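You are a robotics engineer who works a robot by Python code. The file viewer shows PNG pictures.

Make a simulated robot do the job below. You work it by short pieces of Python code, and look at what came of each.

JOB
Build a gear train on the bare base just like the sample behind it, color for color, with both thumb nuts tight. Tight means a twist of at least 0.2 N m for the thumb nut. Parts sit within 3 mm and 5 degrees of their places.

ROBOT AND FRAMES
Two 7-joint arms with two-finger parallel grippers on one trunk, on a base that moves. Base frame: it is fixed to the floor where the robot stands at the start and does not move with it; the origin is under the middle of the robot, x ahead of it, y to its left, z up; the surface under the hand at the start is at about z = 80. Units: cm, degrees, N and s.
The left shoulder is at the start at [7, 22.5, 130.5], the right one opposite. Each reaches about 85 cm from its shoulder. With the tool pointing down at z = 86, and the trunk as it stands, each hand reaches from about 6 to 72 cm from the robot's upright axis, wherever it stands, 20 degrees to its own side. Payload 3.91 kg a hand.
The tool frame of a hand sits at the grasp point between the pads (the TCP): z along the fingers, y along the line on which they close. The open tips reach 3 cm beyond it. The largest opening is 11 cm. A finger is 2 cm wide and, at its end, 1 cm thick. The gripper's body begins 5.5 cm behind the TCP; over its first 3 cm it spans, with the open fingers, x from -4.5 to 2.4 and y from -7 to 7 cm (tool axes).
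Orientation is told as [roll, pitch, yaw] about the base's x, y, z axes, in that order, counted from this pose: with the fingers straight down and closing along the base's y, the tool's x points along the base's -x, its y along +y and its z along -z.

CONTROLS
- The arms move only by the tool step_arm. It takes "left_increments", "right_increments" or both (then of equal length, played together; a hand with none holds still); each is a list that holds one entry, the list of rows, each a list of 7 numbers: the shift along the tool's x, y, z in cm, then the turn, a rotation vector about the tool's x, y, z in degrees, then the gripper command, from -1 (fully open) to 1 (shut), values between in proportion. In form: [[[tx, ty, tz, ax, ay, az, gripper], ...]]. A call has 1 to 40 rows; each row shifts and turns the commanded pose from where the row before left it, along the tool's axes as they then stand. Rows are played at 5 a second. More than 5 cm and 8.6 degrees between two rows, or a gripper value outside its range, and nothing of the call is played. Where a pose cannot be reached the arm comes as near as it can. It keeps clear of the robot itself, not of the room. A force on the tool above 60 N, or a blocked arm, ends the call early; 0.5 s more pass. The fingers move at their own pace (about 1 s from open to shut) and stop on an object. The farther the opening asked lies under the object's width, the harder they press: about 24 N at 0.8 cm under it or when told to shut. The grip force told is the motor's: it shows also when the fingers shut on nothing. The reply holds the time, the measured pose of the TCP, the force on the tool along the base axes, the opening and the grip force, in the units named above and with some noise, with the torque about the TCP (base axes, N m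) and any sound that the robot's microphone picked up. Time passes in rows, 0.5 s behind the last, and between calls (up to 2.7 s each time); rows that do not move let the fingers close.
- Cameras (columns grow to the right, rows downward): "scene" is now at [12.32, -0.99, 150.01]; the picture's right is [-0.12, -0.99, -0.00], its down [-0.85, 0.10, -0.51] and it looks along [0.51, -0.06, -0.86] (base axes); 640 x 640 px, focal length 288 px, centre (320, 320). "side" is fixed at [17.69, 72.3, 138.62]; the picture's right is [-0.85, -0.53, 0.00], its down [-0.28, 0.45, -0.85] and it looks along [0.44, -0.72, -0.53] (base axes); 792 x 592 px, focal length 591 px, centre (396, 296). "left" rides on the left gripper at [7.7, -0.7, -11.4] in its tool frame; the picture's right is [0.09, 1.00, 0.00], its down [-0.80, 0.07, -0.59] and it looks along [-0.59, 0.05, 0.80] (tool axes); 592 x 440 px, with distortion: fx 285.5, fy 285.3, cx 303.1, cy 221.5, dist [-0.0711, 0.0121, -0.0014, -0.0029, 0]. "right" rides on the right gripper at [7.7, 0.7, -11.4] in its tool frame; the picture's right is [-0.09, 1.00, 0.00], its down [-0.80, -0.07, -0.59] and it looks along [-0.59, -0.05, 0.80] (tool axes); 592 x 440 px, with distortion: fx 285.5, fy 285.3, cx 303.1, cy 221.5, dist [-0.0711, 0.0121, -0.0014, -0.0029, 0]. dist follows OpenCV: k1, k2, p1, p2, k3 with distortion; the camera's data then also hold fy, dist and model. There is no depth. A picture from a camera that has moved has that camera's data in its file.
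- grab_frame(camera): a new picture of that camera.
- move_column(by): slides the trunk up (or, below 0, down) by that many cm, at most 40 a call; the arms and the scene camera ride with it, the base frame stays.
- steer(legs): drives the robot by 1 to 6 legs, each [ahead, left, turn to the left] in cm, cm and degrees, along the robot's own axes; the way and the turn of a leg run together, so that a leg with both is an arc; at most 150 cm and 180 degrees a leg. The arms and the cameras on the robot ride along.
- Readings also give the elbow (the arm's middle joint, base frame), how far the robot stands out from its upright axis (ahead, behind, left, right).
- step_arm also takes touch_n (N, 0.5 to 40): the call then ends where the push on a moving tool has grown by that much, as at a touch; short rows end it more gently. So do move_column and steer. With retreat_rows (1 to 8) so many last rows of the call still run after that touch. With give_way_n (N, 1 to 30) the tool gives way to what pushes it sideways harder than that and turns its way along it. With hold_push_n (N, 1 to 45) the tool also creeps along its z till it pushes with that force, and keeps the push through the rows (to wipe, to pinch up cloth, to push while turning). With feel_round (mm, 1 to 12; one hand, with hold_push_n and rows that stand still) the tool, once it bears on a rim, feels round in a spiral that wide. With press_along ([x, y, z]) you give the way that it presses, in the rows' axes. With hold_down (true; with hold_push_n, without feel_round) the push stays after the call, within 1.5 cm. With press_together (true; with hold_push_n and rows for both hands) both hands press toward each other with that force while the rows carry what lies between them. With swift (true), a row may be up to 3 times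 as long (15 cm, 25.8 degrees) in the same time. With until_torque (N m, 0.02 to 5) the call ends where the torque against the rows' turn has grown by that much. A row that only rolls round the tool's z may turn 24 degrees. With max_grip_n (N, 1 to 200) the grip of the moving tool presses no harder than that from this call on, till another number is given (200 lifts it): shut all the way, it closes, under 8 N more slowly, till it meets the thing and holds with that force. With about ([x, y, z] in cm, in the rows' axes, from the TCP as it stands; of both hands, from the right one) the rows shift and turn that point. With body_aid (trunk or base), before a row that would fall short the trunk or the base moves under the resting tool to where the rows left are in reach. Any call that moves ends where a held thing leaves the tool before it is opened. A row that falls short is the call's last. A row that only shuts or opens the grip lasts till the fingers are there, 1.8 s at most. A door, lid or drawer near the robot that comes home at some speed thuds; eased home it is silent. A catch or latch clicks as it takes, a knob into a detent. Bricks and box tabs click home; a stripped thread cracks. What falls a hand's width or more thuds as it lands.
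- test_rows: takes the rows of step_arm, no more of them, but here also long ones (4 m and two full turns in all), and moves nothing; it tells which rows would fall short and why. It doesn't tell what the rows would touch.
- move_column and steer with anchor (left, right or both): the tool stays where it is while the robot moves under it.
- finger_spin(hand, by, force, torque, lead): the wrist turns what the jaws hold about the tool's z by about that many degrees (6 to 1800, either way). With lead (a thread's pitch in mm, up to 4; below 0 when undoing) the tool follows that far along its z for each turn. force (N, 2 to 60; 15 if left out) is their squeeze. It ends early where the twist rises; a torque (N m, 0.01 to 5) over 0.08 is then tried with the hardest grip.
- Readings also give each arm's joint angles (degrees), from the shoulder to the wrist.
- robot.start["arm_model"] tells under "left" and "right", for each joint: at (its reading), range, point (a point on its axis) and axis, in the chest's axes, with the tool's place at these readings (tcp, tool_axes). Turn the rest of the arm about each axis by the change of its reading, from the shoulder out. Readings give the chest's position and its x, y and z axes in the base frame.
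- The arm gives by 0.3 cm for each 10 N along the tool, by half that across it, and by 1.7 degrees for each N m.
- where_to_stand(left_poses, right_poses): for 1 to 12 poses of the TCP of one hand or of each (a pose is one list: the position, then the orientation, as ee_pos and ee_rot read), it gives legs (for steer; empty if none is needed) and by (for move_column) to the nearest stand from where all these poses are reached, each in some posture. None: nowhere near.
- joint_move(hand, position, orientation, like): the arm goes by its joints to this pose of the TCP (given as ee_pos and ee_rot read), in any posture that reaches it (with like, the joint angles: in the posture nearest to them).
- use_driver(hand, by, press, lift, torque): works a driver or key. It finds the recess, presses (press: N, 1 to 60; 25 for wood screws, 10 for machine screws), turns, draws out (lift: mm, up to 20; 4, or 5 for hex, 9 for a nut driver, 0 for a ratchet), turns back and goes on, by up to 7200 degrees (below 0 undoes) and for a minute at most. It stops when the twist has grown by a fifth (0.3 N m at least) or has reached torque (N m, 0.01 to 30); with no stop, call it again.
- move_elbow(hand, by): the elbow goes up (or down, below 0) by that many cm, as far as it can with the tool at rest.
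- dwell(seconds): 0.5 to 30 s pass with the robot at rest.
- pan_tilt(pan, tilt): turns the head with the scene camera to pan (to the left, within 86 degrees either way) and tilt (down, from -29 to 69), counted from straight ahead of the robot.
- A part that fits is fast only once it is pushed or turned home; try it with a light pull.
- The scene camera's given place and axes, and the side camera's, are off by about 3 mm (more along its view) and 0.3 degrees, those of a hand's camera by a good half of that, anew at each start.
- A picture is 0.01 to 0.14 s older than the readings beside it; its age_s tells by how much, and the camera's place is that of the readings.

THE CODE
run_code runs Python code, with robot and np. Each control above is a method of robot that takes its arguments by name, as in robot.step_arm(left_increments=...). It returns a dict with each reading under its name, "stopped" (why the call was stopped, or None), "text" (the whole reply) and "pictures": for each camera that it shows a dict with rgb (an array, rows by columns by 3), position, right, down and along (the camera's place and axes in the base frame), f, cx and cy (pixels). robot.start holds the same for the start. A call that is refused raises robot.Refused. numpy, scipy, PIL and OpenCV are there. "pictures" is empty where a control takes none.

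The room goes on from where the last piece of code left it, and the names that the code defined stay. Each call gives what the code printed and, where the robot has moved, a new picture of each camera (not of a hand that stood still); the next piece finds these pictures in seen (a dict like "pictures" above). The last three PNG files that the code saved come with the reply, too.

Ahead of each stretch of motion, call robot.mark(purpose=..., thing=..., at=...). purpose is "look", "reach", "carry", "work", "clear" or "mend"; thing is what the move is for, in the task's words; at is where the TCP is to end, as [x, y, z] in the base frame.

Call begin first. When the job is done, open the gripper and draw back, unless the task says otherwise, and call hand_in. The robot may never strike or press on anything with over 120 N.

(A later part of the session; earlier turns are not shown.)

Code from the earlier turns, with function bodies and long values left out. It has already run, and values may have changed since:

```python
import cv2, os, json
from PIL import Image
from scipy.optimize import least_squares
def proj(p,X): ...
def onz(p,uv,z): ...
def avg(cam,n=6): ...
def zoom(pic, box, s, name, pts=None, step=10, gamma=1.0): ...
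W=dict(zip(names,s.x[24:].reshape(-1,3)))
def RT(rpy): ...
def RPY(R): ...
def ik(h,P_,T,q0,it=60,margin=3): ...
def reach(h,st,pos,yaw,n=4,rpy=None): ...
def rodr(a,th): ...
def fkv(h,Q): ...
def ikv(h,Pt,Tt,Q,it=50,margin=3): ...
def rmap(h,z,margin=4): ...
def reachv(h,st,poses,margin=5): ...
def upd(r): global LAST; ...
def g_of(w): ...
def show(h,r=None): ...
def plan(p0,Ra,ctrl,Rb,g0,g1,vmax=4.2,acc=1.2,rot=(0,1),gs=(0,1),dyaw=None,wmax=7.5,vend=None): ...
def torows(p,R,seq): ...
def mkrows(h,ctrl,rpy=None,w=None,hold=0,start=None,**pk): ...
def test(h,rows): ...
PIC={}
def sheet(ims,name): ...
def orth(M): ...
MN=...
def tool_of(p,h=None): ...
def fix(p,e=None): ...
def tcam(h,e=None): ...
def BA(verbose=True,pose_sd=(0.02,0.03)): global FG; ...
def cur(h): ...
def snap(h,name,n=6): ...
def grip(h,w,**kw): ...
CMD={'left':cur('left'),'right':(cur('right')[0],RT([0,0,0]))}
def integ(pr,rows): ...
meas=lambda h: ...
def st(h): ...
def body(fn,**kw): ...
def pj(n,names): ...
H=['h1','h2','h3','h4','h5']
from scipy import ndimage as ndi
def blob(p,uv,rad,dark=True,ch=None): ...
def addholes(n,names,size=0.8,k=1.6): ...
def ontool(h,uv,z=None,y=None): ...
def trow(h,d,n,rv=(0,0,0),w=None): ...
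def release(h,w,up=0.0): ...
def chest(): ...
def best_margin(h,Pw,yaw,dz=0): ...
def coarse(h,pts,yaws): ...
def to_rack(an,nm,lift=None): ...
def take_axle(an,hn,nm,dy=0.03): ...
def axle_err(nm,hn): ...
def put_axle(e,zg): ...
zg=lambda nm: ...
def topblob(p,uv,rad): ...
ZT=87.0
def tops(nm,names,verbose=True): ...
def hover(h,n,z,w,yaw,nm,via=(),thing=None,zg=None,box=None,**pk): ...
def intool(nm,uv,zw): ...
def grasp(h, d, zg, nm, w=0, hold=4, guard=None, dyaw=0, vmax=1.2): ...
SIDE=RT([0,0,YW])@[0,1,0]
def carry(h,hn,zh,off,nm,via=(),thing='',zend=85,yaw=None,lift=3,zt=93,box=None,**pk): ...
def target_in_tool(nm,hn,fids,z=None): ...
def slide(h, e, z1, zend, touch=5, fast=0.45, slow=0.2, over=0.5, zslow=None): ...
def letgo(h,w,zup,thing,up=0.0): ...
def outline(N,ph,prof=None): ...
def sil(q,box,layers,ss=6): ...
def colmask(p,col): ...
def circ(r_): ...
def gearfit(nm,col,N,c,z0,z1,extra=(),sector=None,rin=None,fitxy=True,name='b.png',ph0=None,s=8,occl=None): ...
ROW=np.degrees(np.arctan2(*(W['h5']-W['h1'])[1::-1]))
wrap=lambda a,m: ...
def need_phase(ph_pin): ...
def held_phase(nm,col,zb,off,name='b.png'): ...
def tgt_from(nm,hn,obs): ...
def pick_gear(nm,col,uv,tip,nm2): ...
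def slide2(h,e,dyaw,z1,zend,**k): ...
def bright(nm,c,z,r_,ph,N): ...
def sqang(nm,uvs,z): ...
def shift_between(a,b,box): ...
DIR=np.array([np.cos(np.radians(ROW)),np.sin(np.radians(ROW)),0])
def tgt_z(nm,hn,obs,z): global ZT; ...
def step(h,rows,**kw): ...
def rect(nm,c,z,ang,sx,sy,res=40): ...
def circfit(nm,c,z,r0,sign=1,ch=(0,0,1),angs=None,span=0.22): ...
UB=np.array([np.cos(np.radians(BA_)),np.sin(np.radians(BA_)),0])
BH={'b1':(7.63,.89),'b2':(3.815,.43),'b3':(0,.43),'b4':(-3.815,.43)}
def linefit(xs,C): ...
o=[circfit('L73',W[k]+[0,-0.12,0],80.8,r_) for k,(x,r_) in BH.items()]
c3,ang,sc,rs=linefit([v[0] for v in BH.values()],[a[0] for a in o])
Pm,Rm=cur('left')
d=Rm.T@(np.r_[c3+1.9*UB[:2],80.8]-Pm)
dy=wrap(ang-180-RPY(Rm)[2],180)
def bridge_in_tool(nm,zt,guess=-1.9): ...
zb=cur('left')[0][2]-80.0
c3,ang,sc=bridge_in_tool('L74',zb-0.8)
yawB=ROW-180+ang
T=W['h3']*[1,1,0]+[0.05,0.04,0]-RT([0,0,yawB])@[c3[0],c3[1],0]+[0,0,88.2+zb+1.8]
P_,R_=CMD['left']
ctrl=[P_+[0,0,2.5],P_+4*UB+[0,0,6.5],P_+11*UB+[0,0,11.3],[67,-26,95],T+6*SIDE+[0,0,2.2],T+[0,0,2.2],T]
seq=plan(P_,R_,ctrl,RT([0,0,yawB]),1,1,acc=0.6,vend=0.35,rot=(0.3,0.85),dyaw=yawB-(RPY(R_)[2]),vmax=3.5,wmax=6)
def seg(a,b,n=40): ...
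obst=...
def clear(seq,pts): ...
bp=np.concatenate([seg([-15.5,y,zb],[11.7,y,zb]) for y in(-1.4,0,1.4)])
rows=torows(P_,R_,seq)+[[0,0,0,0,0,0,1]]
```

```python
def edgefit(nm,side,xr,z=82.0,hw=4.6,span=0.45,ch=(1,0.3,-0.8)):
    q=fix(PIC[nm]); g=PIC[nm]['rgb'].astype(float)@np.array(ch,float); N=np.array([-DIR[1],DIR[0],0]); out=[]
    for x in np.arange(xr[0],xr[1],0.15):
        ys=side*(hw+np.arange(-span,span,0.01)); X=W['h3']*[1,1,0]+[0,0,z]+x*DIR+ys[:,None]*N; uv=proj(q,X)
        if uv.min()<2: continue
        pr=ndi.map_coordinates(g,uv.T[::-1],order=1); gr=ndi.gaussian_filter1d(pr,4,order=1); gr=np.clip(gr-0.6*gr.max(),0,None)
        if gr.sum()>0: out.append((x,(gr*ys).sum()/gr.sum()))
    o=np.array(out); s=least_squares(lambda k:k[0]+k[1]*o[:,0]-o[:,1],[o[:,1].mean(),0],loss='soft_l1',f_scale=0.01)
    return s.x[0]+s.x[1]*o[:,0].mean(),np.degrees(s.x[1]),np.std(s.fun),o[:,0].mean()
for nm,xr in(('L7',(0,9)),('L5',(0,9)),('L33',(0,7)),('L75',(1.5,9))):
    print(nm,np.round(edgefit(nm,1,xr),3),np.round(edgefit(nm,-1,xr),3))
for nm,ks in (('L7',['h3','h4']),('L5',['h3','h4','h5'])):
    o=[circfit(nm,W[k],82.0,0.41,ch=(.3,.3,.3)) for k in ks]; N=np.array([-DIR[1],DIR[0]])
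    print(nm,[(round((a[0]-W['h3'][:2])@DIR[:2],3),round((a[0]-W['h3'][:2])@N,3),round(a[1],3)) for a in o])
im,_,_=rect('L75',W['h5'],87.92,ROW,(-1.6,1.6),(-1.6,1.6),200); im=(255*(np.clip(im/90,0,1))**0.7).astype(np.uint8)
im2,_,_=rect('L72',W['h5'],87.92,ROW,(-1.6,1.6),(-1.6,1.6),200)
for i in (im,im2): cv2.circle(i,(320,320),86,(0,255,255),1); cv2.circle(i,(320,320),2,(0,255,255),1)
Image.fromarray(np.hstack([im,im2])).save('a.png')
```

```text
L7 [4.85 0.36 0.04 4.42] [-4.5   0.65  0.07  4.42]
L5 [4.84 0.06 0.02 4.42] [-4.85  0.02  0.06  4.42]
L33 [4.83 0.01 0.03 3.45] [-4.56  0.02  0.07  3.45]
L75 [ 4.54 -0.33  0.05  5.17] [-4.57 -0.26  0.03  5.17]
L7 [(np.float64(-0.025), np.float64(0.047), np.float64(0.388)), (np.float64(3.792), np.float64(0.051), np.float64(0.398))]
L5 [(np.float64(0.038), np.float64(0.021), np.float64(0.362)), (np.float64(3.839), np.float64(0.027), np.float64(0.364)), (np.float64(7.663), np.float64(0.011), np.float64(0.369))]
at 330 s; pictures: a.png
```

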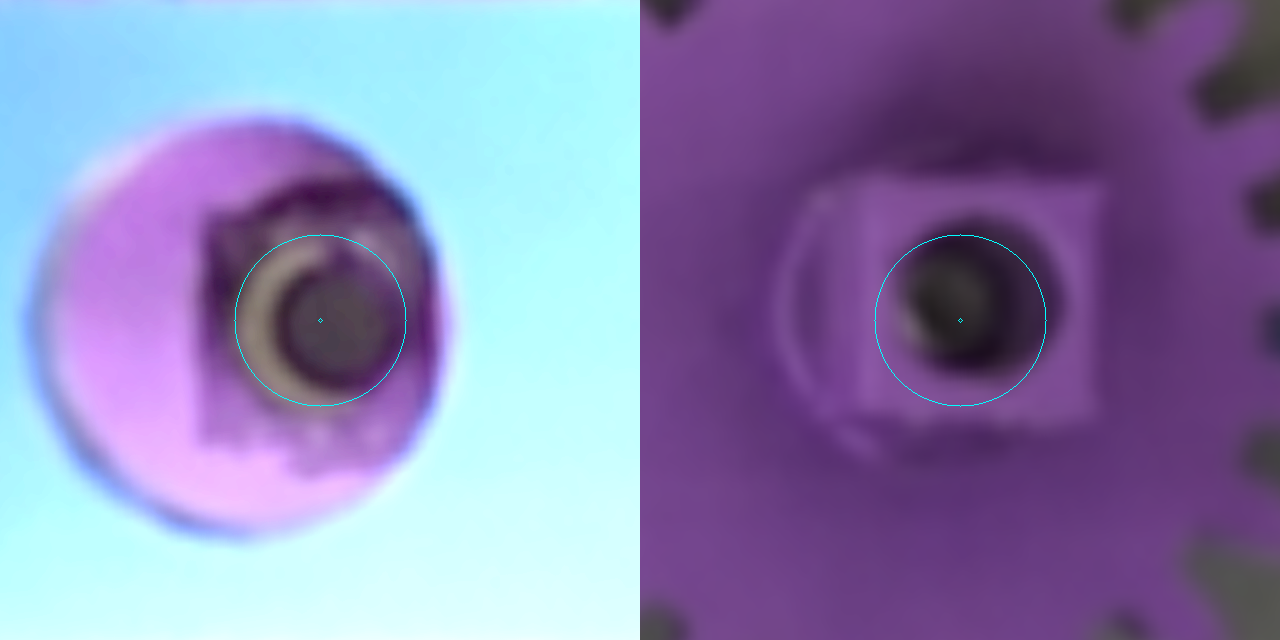

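```python
def edgefit(nm,side,xr,z=82.0,hw=4.6,span=0.35,nseg=6,ch=(.33,.33,.33),ret=False):
    q=fix(PIC[nm]); rgb=PIC[nm]['rgb'].astype(float); g=np.log(rgb+5); N=np.array([-DIR[1],DIR[0],0]); out=[]
    xs=np.linspace(xr[0],xr[1],nseg+1); ys=side*(hw+np.arange(-span-.2,span+.2,0.01))
    for a,b in zip(xs[:-1],xs[1:]):
        pr=[]
        for x in np.linspace(a,b,12):
            uv=proj(q,W['h3']*[1,1,0]+[0,0,z]+x*DIR+ys[:,None]*N); pr.append([ndi.map_coordinates(g[...,k],uv.T[::-1],order=3,mode='nearest') for k in range(3)])
        pr=np.mean(pr,0); hue=pr[0]-pr[2]; gr=ndi.gaussian_filter1d(hue,5,order=1)[20:-20]; gr=np.clip(gr-0.6*gr.max(),0,None)
        out.append(((a+b)/2,(gr*ys[20:-20]).sum()/gr.sum()))
    o=np.array(out); k=np.polyfit(o[:,0],o[:,1],1)
    return np.polyval(k,o[:,0].mean()),np.degrees(k[0]),np.std(o[:,1]-np.polyval(k,o[:,0]))
for nm,xr in(('L7',(0,9)),('L5',(0,9)),('L33',(0,7)),('L11',(-3,5)),('L72',(5,13)),('L75',(1.5,9))):
    print(nm,np.round(edgefit(nm,1,xr),3).tolist(),np.round(edgefit(nm,-1,xr),3).tolist())
ims=[rect(nm,W['h3'],82.0,ROW,(-9,14),(-6,6),55)[0] for nm in('L7','L75')]
for im in ims:
    for y in(-4.6,4.6): im[int((6-y)*55),::6]=(255,0,0)
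Image.fromarray(np.vstack(ims)).save('a.png')
```

```text
L7 [4.546, -0.03, 0.002] [-4.433, -0.128, 0.003]
L5 [4.551, -0.096, 0.003] [-4.482, -0.564, 0.013]
L33 [4.518, -0.167, 0.003] [-4.486, -0.269, 0.006]
L11 [4.574, -0.066, 0.001] [-4.433, -0.248, 0.003]
L72 [4.552, -0.147, 0.006] [-4.41, -0.174, 0.007]
L75 [4.405, -0.237, 0.003] [-4.528, -0.377, 0.006]
at 330 s; pictures: a.png
```

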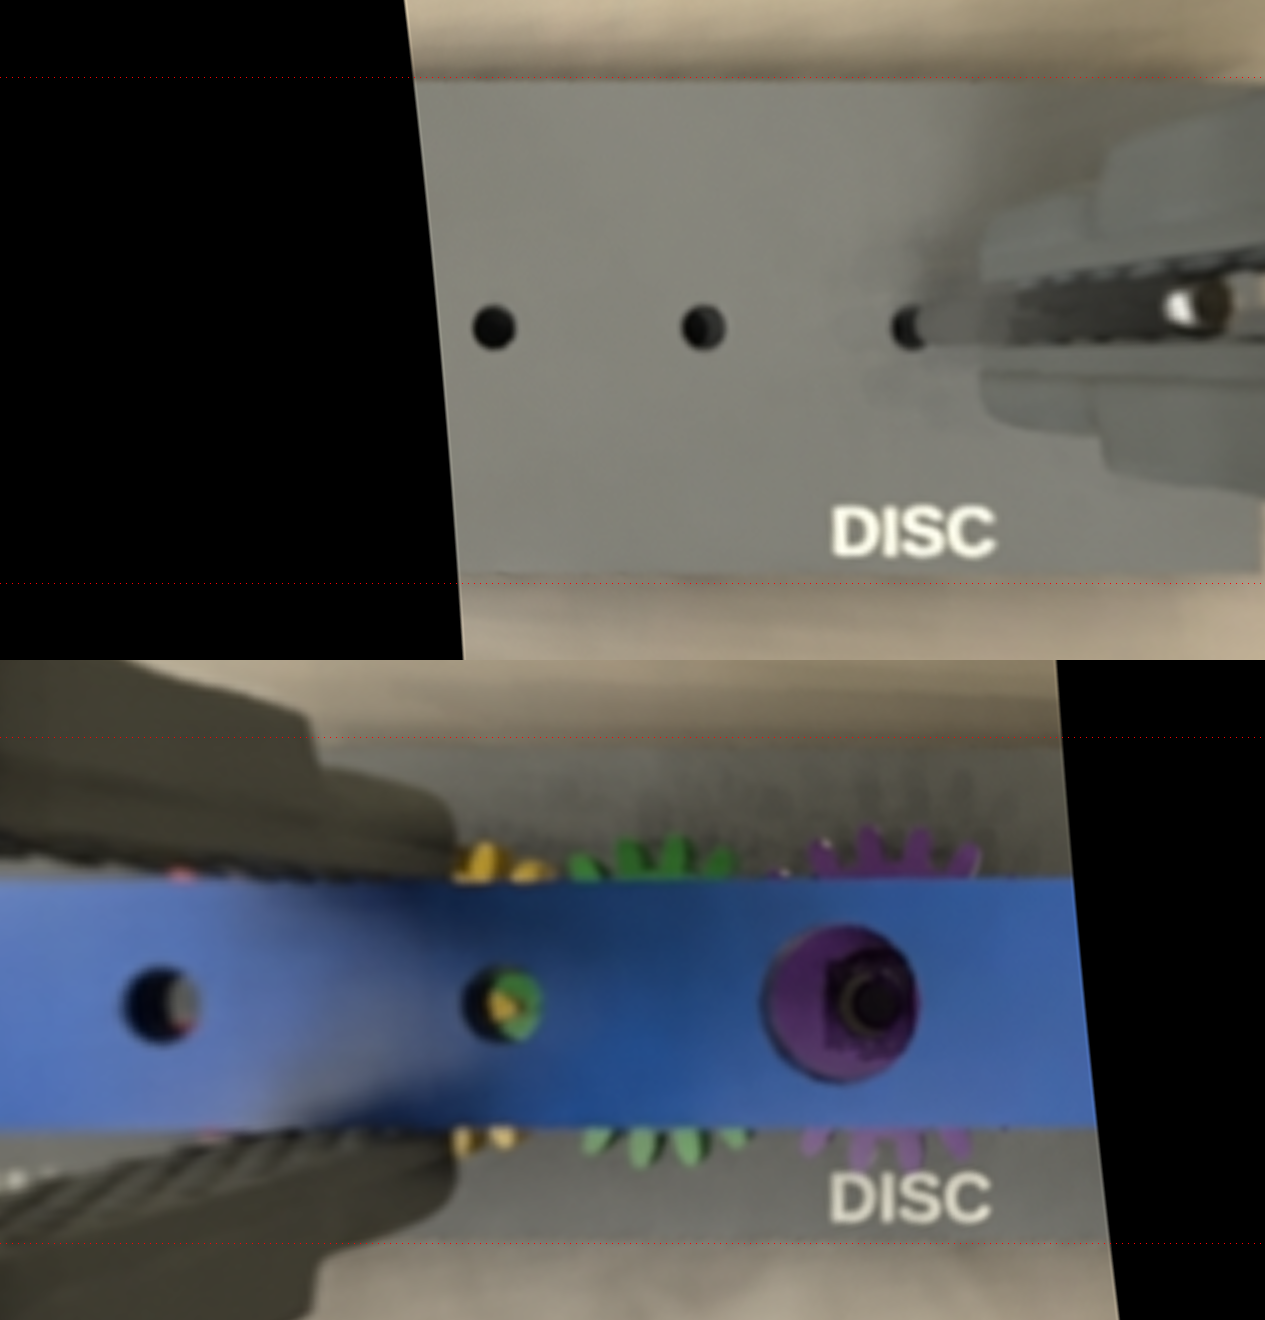

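```python
NV=np.array([-DIR[1],DIR[0],0])
def rowxy(X): d=np.array(X[:2])-W['h3'][:2]; return np.array([d@DIR[:2],d@NV[:2]])
def wht(im): im=im.astype(np.float32); return np.ascontiguousarray(im.min(2))
TX={'DISC':(wht(rect('L7',W['h3'],82.0,ROW,(5.9,9.4),(-4.3,-3.1),100)[0]),(5.9,9.4),(-4.3,-3.1))}
def textpos(nm,k='DISC',m=0.5):
    t,sx,sy=TX[k]; B=wht(rect(nm,W['h3'],82.0,ROW,(sx[0]-m,sx[1]+m),(sy[0]-m,sy[1]+m),100)[0]); R=cv2.matchTemplate(B,t,cv2.TM_CCOEFF_NORMED); j,i=np.unravel_index(R.argmax(),R.shape)
    return np.array([i/100-m,m-j/100]),round(float(R.max()),2)
for nm,ks in (('L7',['h3','h4']),('L5',['h4','h5']),('L6',['h4','h5']),('L11',['h3']),('L8',['h4']),('L9',['h4'])):
    o=np.mean([rowxy(circfit(nm,W[k],82.0,0.41,ch=(.3,.3,.3))[0])-rowxy(W[k]) for k in ks],0); t,sc=textpos(nm); print(nm,'holes',o,'text',t,sc,'holes-text',o-t)
for nm,obs in (('L72',[('h5',(311,94.3),87.92)]),('L69',[('h5',(308.8,94.3),87.92)]),('L61',[('h5',(300.8,166.3),87.92),('sD',(299.5,224),88.2)]),('L34',[('h5',(300.3,160.3),87.07),('sD',(295,224.5),88.2)])):
    t,sc=textpos(nm); print(nm,t,sc,[(k,rowxy(onz(fix(PIC[nm]),uv,z))-rowxy(W[k])-t) for k,uv,z in obs])
print('L75',textpos('L75'))
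zoom(PIC['L72'],(285,135,320,180),16,'a.png',proj(fix(PIC['L72']),[[*W['sD'][:2],88.2],[*W['sD'][:2],86.12]]),step=5)
```

```text
L7 holes [-0.02  0.05] text [0. 0.] 1.0 holes-text [-0.02  0.05]
L5 holes [0.04 0.02] text [ 0.06 -0.04] 0.94 holes-text [-0.02  0.06]
L6 holes [ 0.06 -0.07] text [ 0.08 -0.14] 0.98 holes-text [-0.02  0.07]
L11 holes [0.07 0.06] text [ 0.1  -0.01] 0.99 holes-text [-0.03  0.07]
L8 holes [-0.03 -0.  ] text [-0.03 -0.06] 0.99 holes-text [0.   0.06]
L9 holes [-0.05  0.09] text [-0.04  0.03] 1.0 holes-text [-0.01  0.06]
L72 [0.06 0.02] 0.98 [('h5', array([-0.  ,  0.12]))]
L69 [-0.07 -0.03] 0.98 [('h5', array([0.03, 0.1 ]))]
L61 [ 0.09 -0.01] 0.98 [('h5', array([0.06, 0.09])), ('sD', array([0.05, 0.05]))]
L34 [ 0.   -0.13] 0.99 [('h5', array([0.04, 0.04])), ('sD', array([-0.03,  0.04]))]
L75 (array([-0.05, -0.12]), 0.98)
at 330 s; pictures: a.png
```

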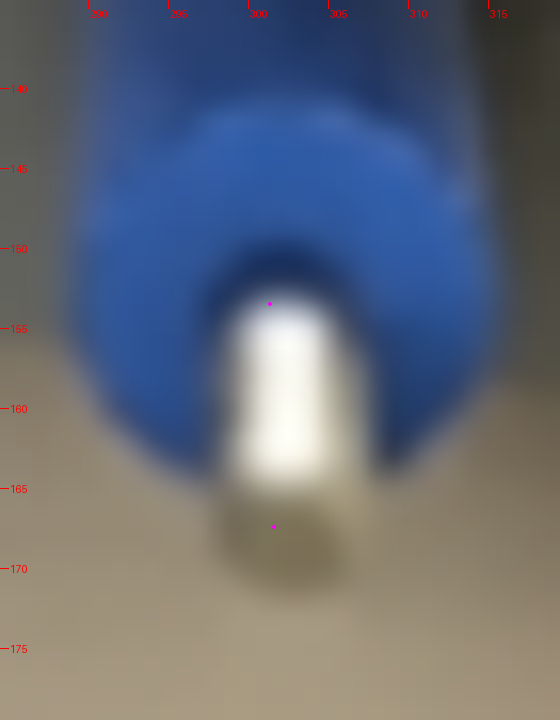

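```python
BC=np.array([-1.985,0.0,zb-0.4])
def bridge_err(nm):
    t,sc=textpos(nm); t=t+[0.0,0.055]
    e1,e2=edgefit(nm,1,(1.5,9)),edgefit(nm,-1,(1.5,9)); ang=(e1[1]+e2[1])/2+0.09; lat=((e1[0]+e2[0])/2+ (t[1]-2.4*np.radians(ang)))/2-5.2*np.radians(ang)
    P_,R=tool_of(PIC[nm]); c=rowxy(P_+R@BC); a=wrap(RPY(R)[2]-ROW,180)
    ez=[(P_+R@(BC+[s*11.9,0,0.4]))[2]-88.2 for s in(1,-1)]
    print(nm,'text',t,'edges',np.round(e1,3),np.round(e2,3),'\n  err along',round(t[0]-c[0],3),'across',round(lat-c[1],3),'yaw',round(ang-a,3),'ends over studs D,H',np.round(ez,2))
    return np.array([t[0]-c[0],lat-c[1],ang-a])
def bridge_move(e,dz,n=3,k=0.85,**kw):
    R=CMD['left'][1]; dw=k*(e[0]*DIR+e[1]*NV)+[0,0,-dz]; dyaw=k*e[2]
    dt=R.T@dw+[0,-np.radians(dyaw)*BC[0]*-1*0,0]
    # turning about the TCP moves the bridge's centre: allow for it
    dt=R.T@(dw-np.cross([0,0,np.radians(dyaw)],R@BC))
    return step('left',trow('left',dt,n,rv=(0,0,-dyaw))+trow('left',(0,0,0),1),**kw)
e=bridge_err('L75')
bridge_move(e,0.75); st('left'); snap('left','L76'); e=bridge_err('L76')
```

```text
L75 text [-0.05 -0.07] edges [ 4.41 -0.24  0.  ] [-4.53 -0.38  0.01] 
  err along -0.064 across -0.08 yaw -0.359 ends over studs D,H [1.47 1.54]
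left t 330.7 P [ 58.53 -49.23  92.09] rpy [ -0.21  -0.18 120.44] F [0.0, 0.5, -1.1] T [-0.01, 0.05, 0.0] w 2.71 gf 23.8 q [94, 13, -114, 89, -67, 4, -43] stop None
     meas-cmd [-0.07 -0.05 -0.23] [ 0.27 -0.09  0.03]
L76 text [-0.05 -0.1 ] edges [ 4.39 -0.08  0.01] [-4.57 -0.32  0.  ] 
  err along 0.011 across 0.002 yaw 0.198 ends over studs D,H [0.79 0.86]
at 331 s; pictures: scene, left, side
```

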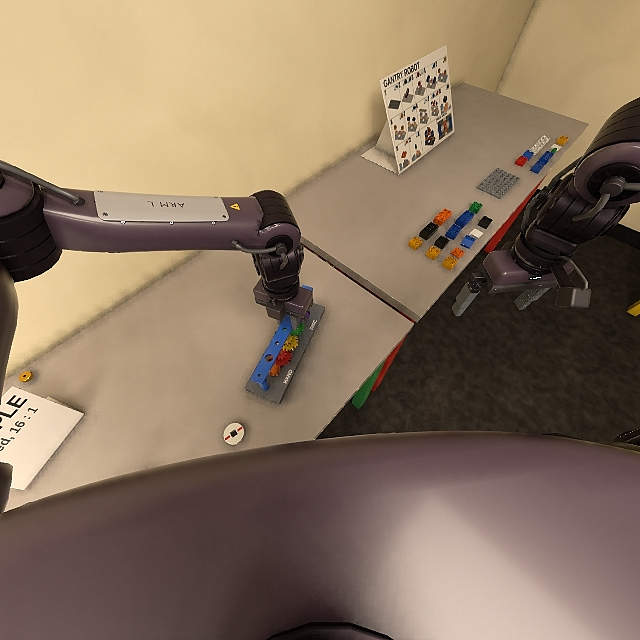

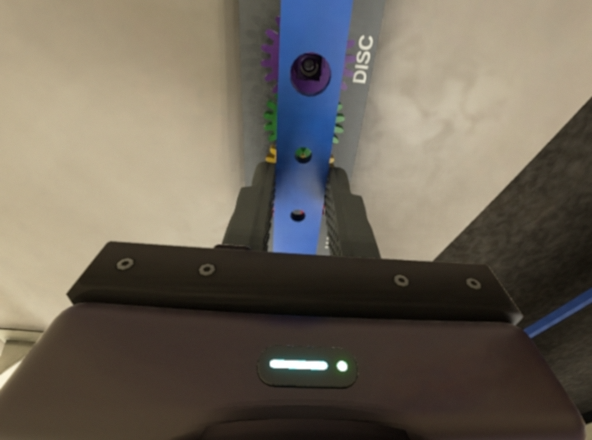

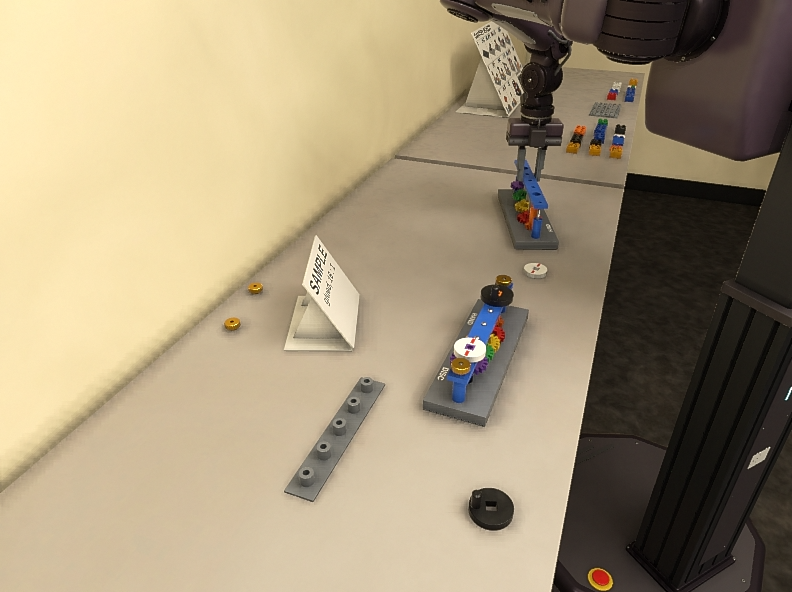

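```python
bridge_move(e*[1,1,0.7],0.58); st('left'); snap('left','L77'); e=bridge_err('L77')
if max(abs(e[0]),abs(e[1])+0.2*abs(e[2]))<0.075:
    R=CMD['left'][1]
    rows=trow('left',R.T@(0.6*(e[0]*DIR+e[1]*NV)+[0,0,-0.15]),1)+trow('left',(0,0,0.6),6)+trow('left',(0,0,2.1),14)
    step('left',rows,touch_n=3); st('left'); snap('left','L78'); bridge_in_tool('L78',zb-0.8); bridge_err('L78')
    zoom(PIC['L78'],(220,0,390,260),4,'a.png')
PIC['S3']=dict(avg('side'),hand='side'); snap('right','R4')
sheet([zoom(PIC['S3'],(490,140,570,255),8,None),zoom(PIC['R4'],(480,110,592,260),6,None)],'b.png')
```

```text
left t 331.7 P [ 58.61 -49.11  91.55] rpy [ -0.24  -0.24 120.4 ] F [0.4, -0.3, -0.7] T [-0.02, 0.01, 0.02] w 2.71 gf 24.6 q [94, 13, -114, 89, -67, 4, -44] stop None
     meas-cmd [-0.    0.08 -0.19] [ 0.33 -0.08 -0.13]
L77 text [-0.01 -0.02] edges [ 4.47 -0.2   0.  ] [-4.49 -0.36  0.01] 
  err along 0.12 across -0.055 yaw 0.163 ends over studs D,H [0.23 0.33]
at 332 s; pictures: scene, left, side, b.png
```

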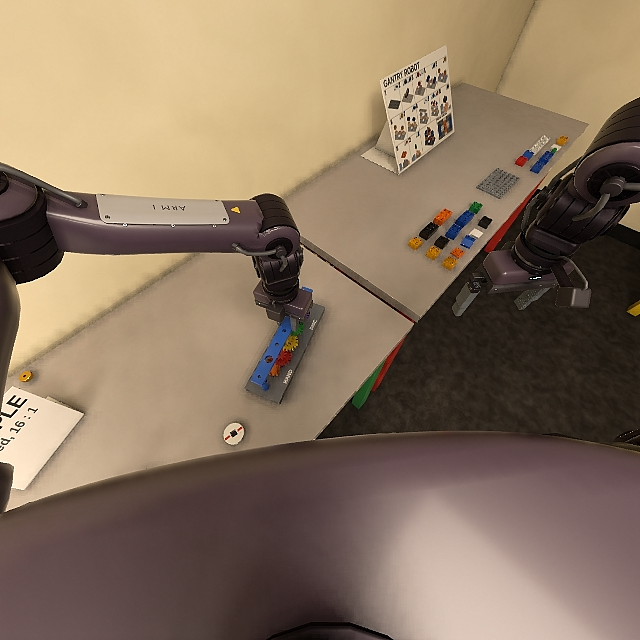

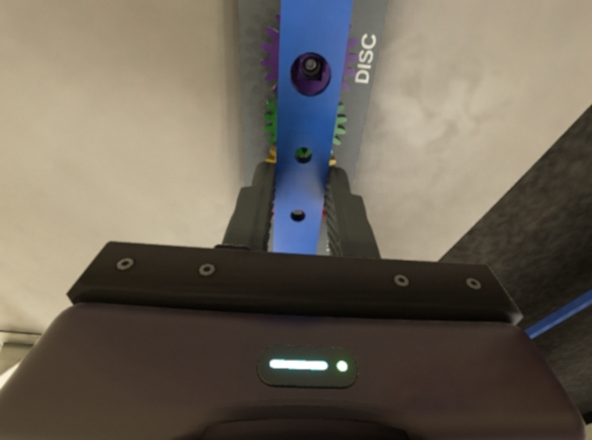

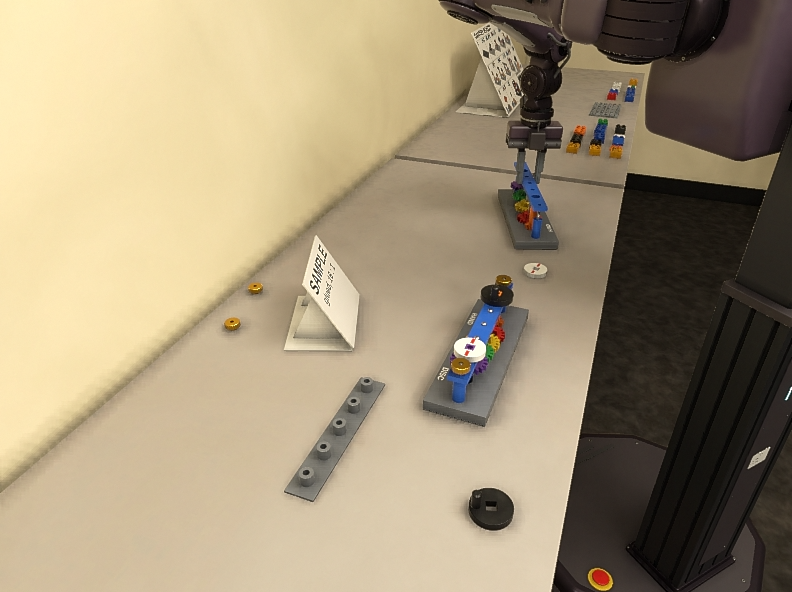

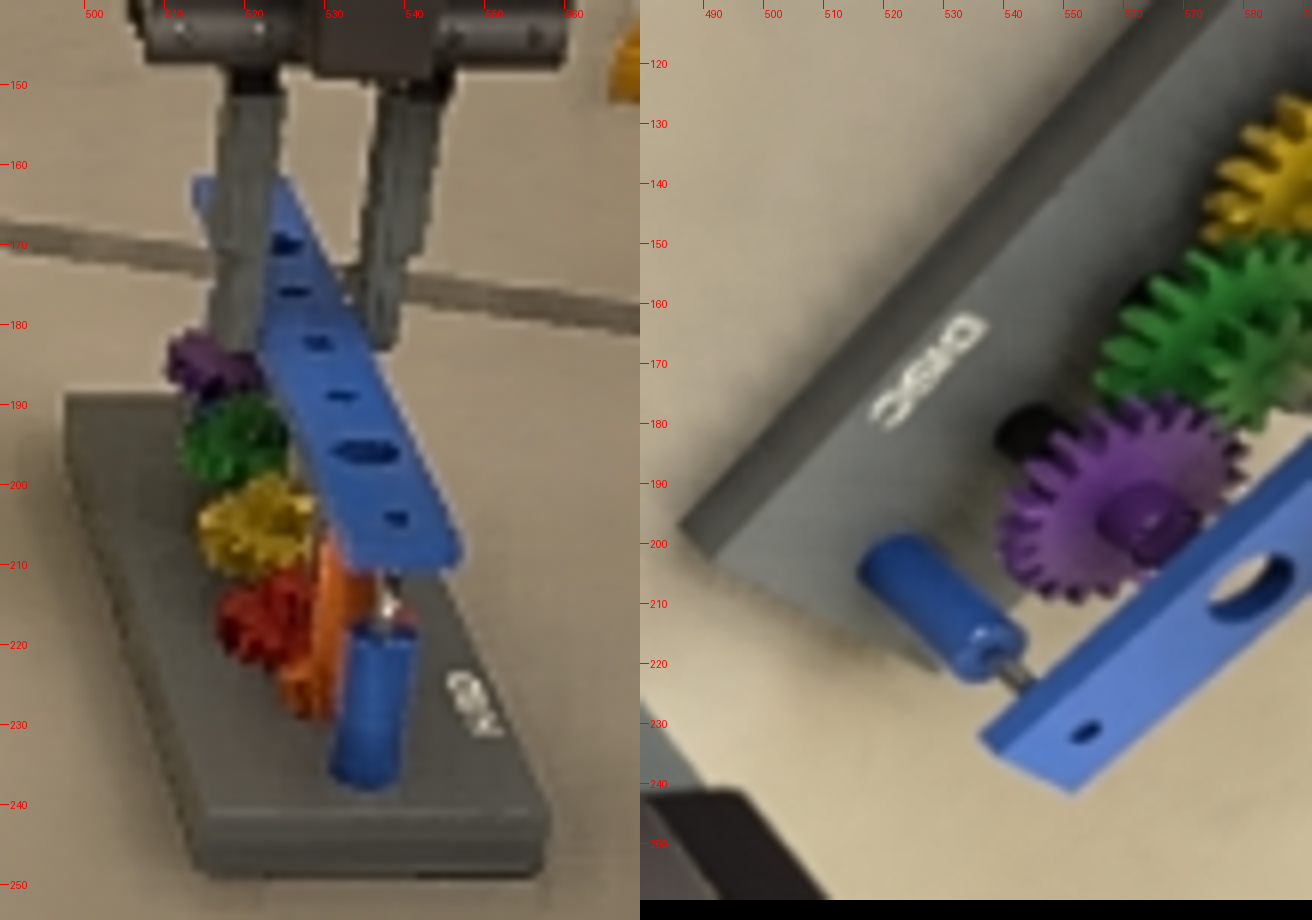

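```python
bridge_move(e,0.08,n=2,k=0.75); upd(robot.dwell(seconds=0.7)); st('left'); snap('left','L78'); e=bridge_err('L78')
def bridge_down(e):
    R=CMD['left'][1]
    rows=trow('left',R.T@(0.5*(e[0]*DIR+e[1]*NV)+[0,0,-0.1]),1)+trow('left',(0,0,0.6),6)+trow('left',(0,0,2.1),14)
    step('left',rows,touch_n=3); st('left'); snap('left','L79'); bridge_in_tool('L79',zb-0.8); bridge_err('L79')
    zoom(PIC['L79'],(220,0,390,260),4,'a.png')
    PIC['S3']=dict(avg('side'),hand='side'); snap('right','R4')
    sheet([zoom(PIC['S3'],(490,140,570,255),8,None),zoom(PIC['R4'],(480,110,592,260),6,None)],'b.png')
if max(abs(e[0]),abs(e[1])+0.2*abs(e[2]))<0.07: bridge_down(e)
```

```text
left t 333.1 P [ 58.62 -49.34  91.44] rpy [ -0.14  -0.19 120.92] F [0.6, 0.5, -0.9] T [0.02, -0.01, -0.01] w 2.71 gf 24.1 q [93, 13, -114, 88, -67, 4, -43] stop None
     meas-cmd [-0.01 -0.05 -0.22] [ 0.24 -0.02  0.27]
L78 text [ 0.07 -0.12] edges [ 4.37 -0.17  0.01] [-4.58 -0.35  0.  ] 
  err along -0.005 across -0.017 yaw -0.347 ends over studs D,H [0.14 0.22]
at 333 s; pictures: scene, side
```

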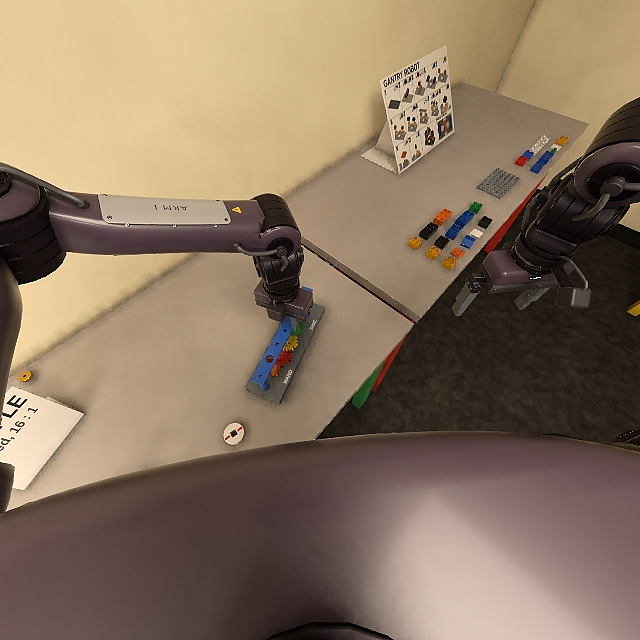

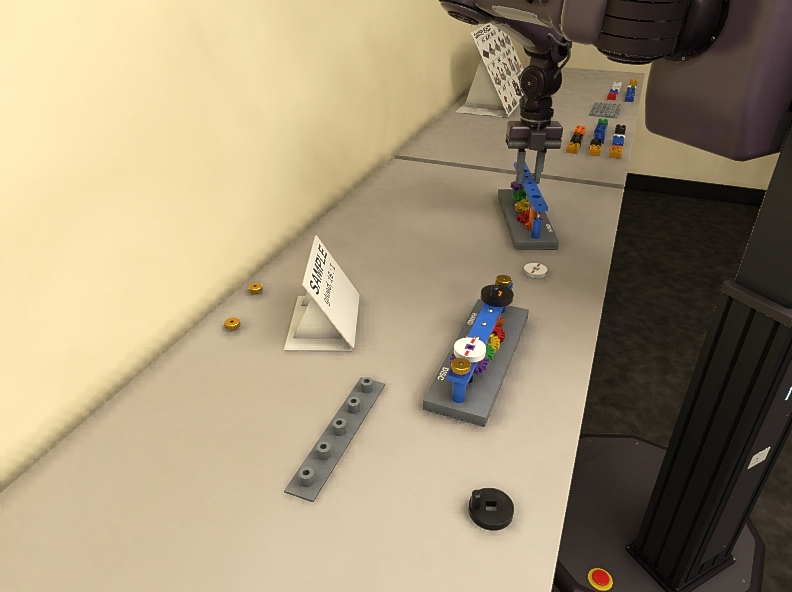

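```python
rows=trow('left',(0,0,0.1),1,rv=(0,0,0.12))+trow('left',(0,0,0.6),6)+trow('left',(0,0,2.1),14)
step('left',rows,touch_n=3); st('left'); snap('left','L79'); bridge_in_tool('L79',zb-0.8); e=bridge_err('L79')
zoom(PIC['L79'],(220,0,390,260),4,'a.png')
PIC['S3']=dict(avg('side'),hand='side'); snap('right','R4')
sheet([zoom(PIC['S3'],(490,140,570,255),8,None),zoom(PIC['R4'],(480,110,592,260),6,None)],'b.png')
```

```text
left t 337.4 P [ 58.68 -49.36  89.34] rpy [ -0.16  -0.14 120.77] F [-0.7, -1.1, -0.5] T [-0.04, -0.01, -0.05] w 2.71 gf 24.4 q [91, 12, -115, 86, -65, 2, -44] stop stopped in row 19 (left hand): the force on the tool changed by as much as was asked; the commanded pose now lies on the row's line, as far along as the tool got
   >> stopped in row 19 (left hand): the force on the tool changed by as much as was asked; the commanded pose now lies on the row's line, as far along as the tool got
     meas-cmd [0. 0. 0.] [ 0.2  -0.06  0.24]
L79 centre [-2.06  0.02] angle -0.753 scale 1.0271 radii [np.float64(0.808), np.float64(0.374), np.float64(0.52)] [np.float64(0.084), np.float64(0.078), np.float64(0.036)] [-0.03  0.01  0.07 -0.01 -0.03  0.01]
L79 text [ 0.04 -0.11] edges [ 4.45 -0.23  0.  ] [-4.56 -0.28  0.  ] 
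  err along -0.092 across -0.036 yaw -0.192 ends over studs D,H [-1.96 -1.9 ]
at 337 s; pictures: scene, left, side, a.png, b.png
```

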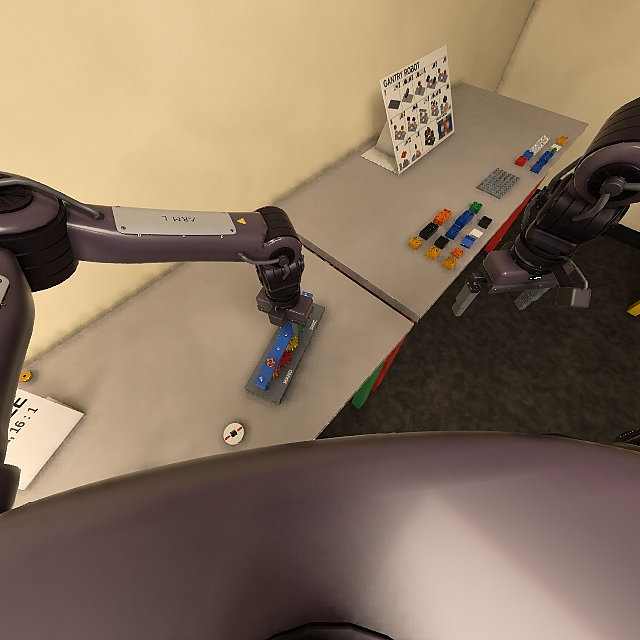

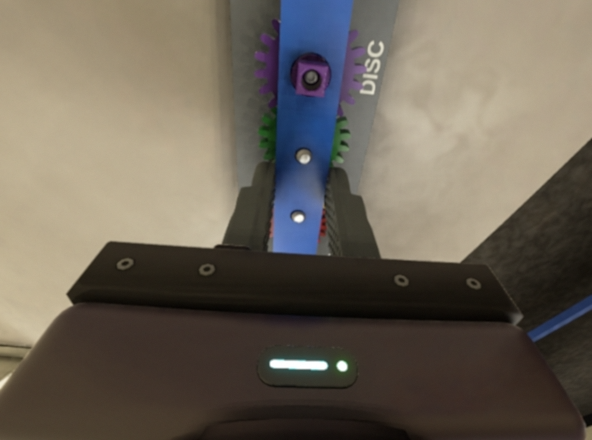

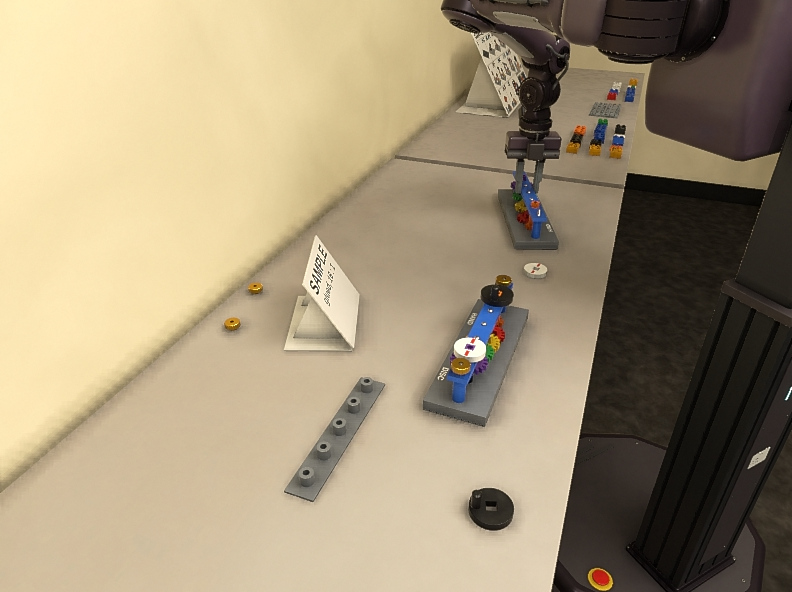

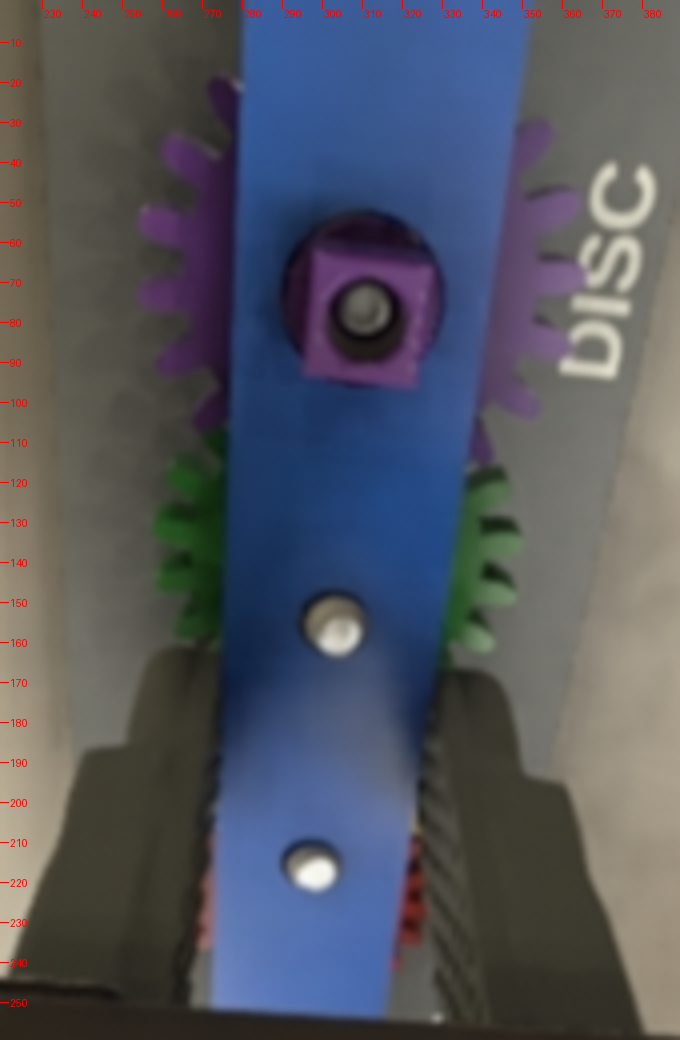

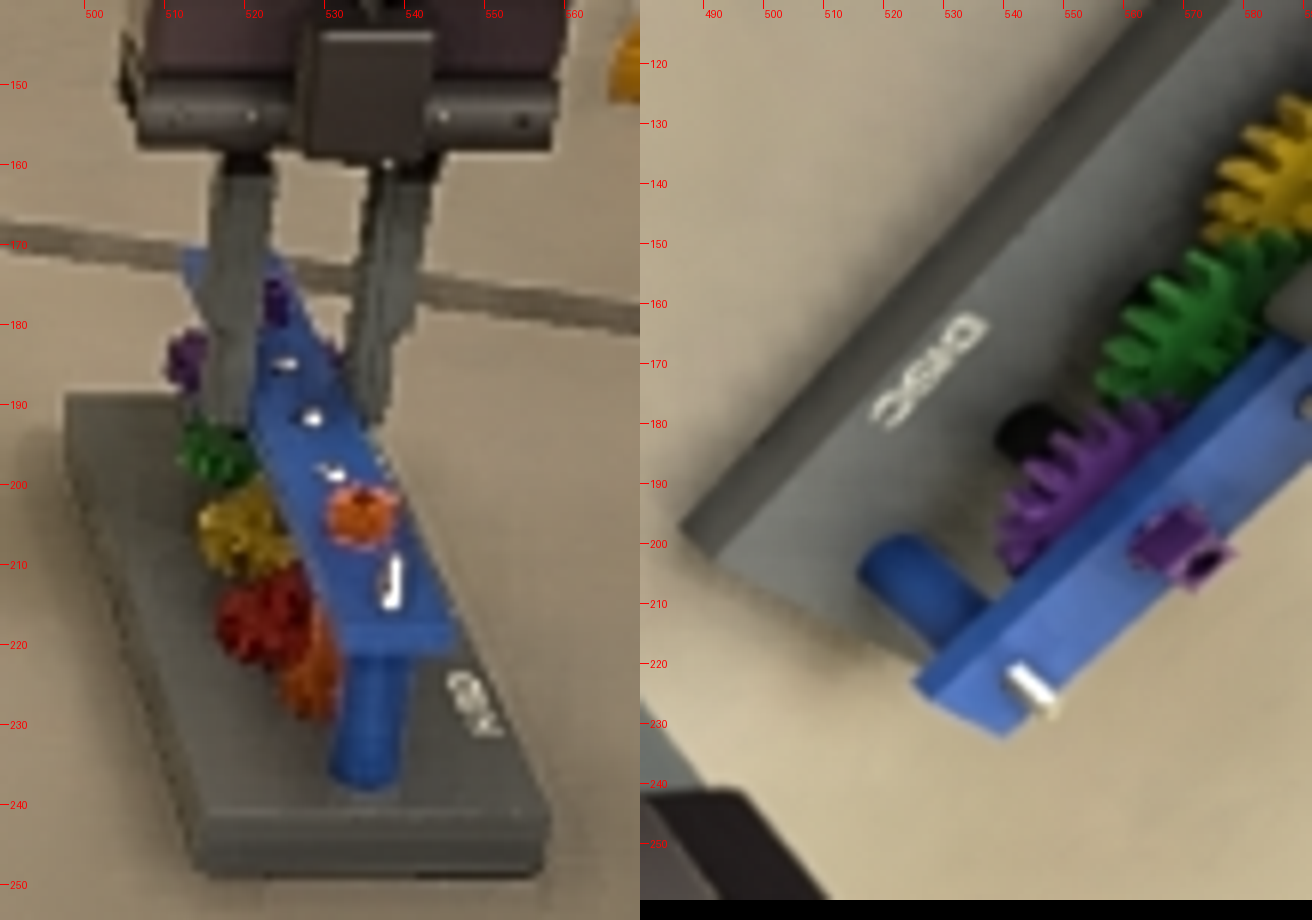

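```python
letgo('left',4.4,92.8,'bridge'); snap('left','L80')
sheet([zoom(PIC['L50'],(490,190,592,290),6,None,pj('L50',['nut1'])),zoom(PIC['L3'],(0,290,100,370),6,None,pj('L3',['nut2']))],'a.png')
def wall_overlay(nm):
    n=np.array([np.cos(np.radians(10.1)),np.sin(np.radians(10.1)),0]);t=np.array([-n[1],n[0],0]); pts=[]
    for dd in (92,93,94):
        pts+=[dd*n+s*t+[0,0,80] for s in np.arange(-80,60,2)]
    q=fix(PIC[nm]); pts=np.array(pts); pts=pts[(pts-q['position'])@q['along']>8]; return proj(q,pts)
sheet([zoom(PIC['L55'],(380,60,592,280),3,None,wall_overlay('L55'),step=20),zoom(PIC['L45'],(420,120,592,290),4,None,wall_overlay('L45'),step=20)],'b.png')
sheet([zoom(PIC['L50'],(480,200,592,300),6,None,wall_overlay('L50'),step=20),zoom(PIC['L40'],(490,250,592,320),6,None,wall_overlay('L40'),step=20)],'c.png')
```

```text
at 340 s; pictures: scene, left, side, a.png, b.png, c.png
```

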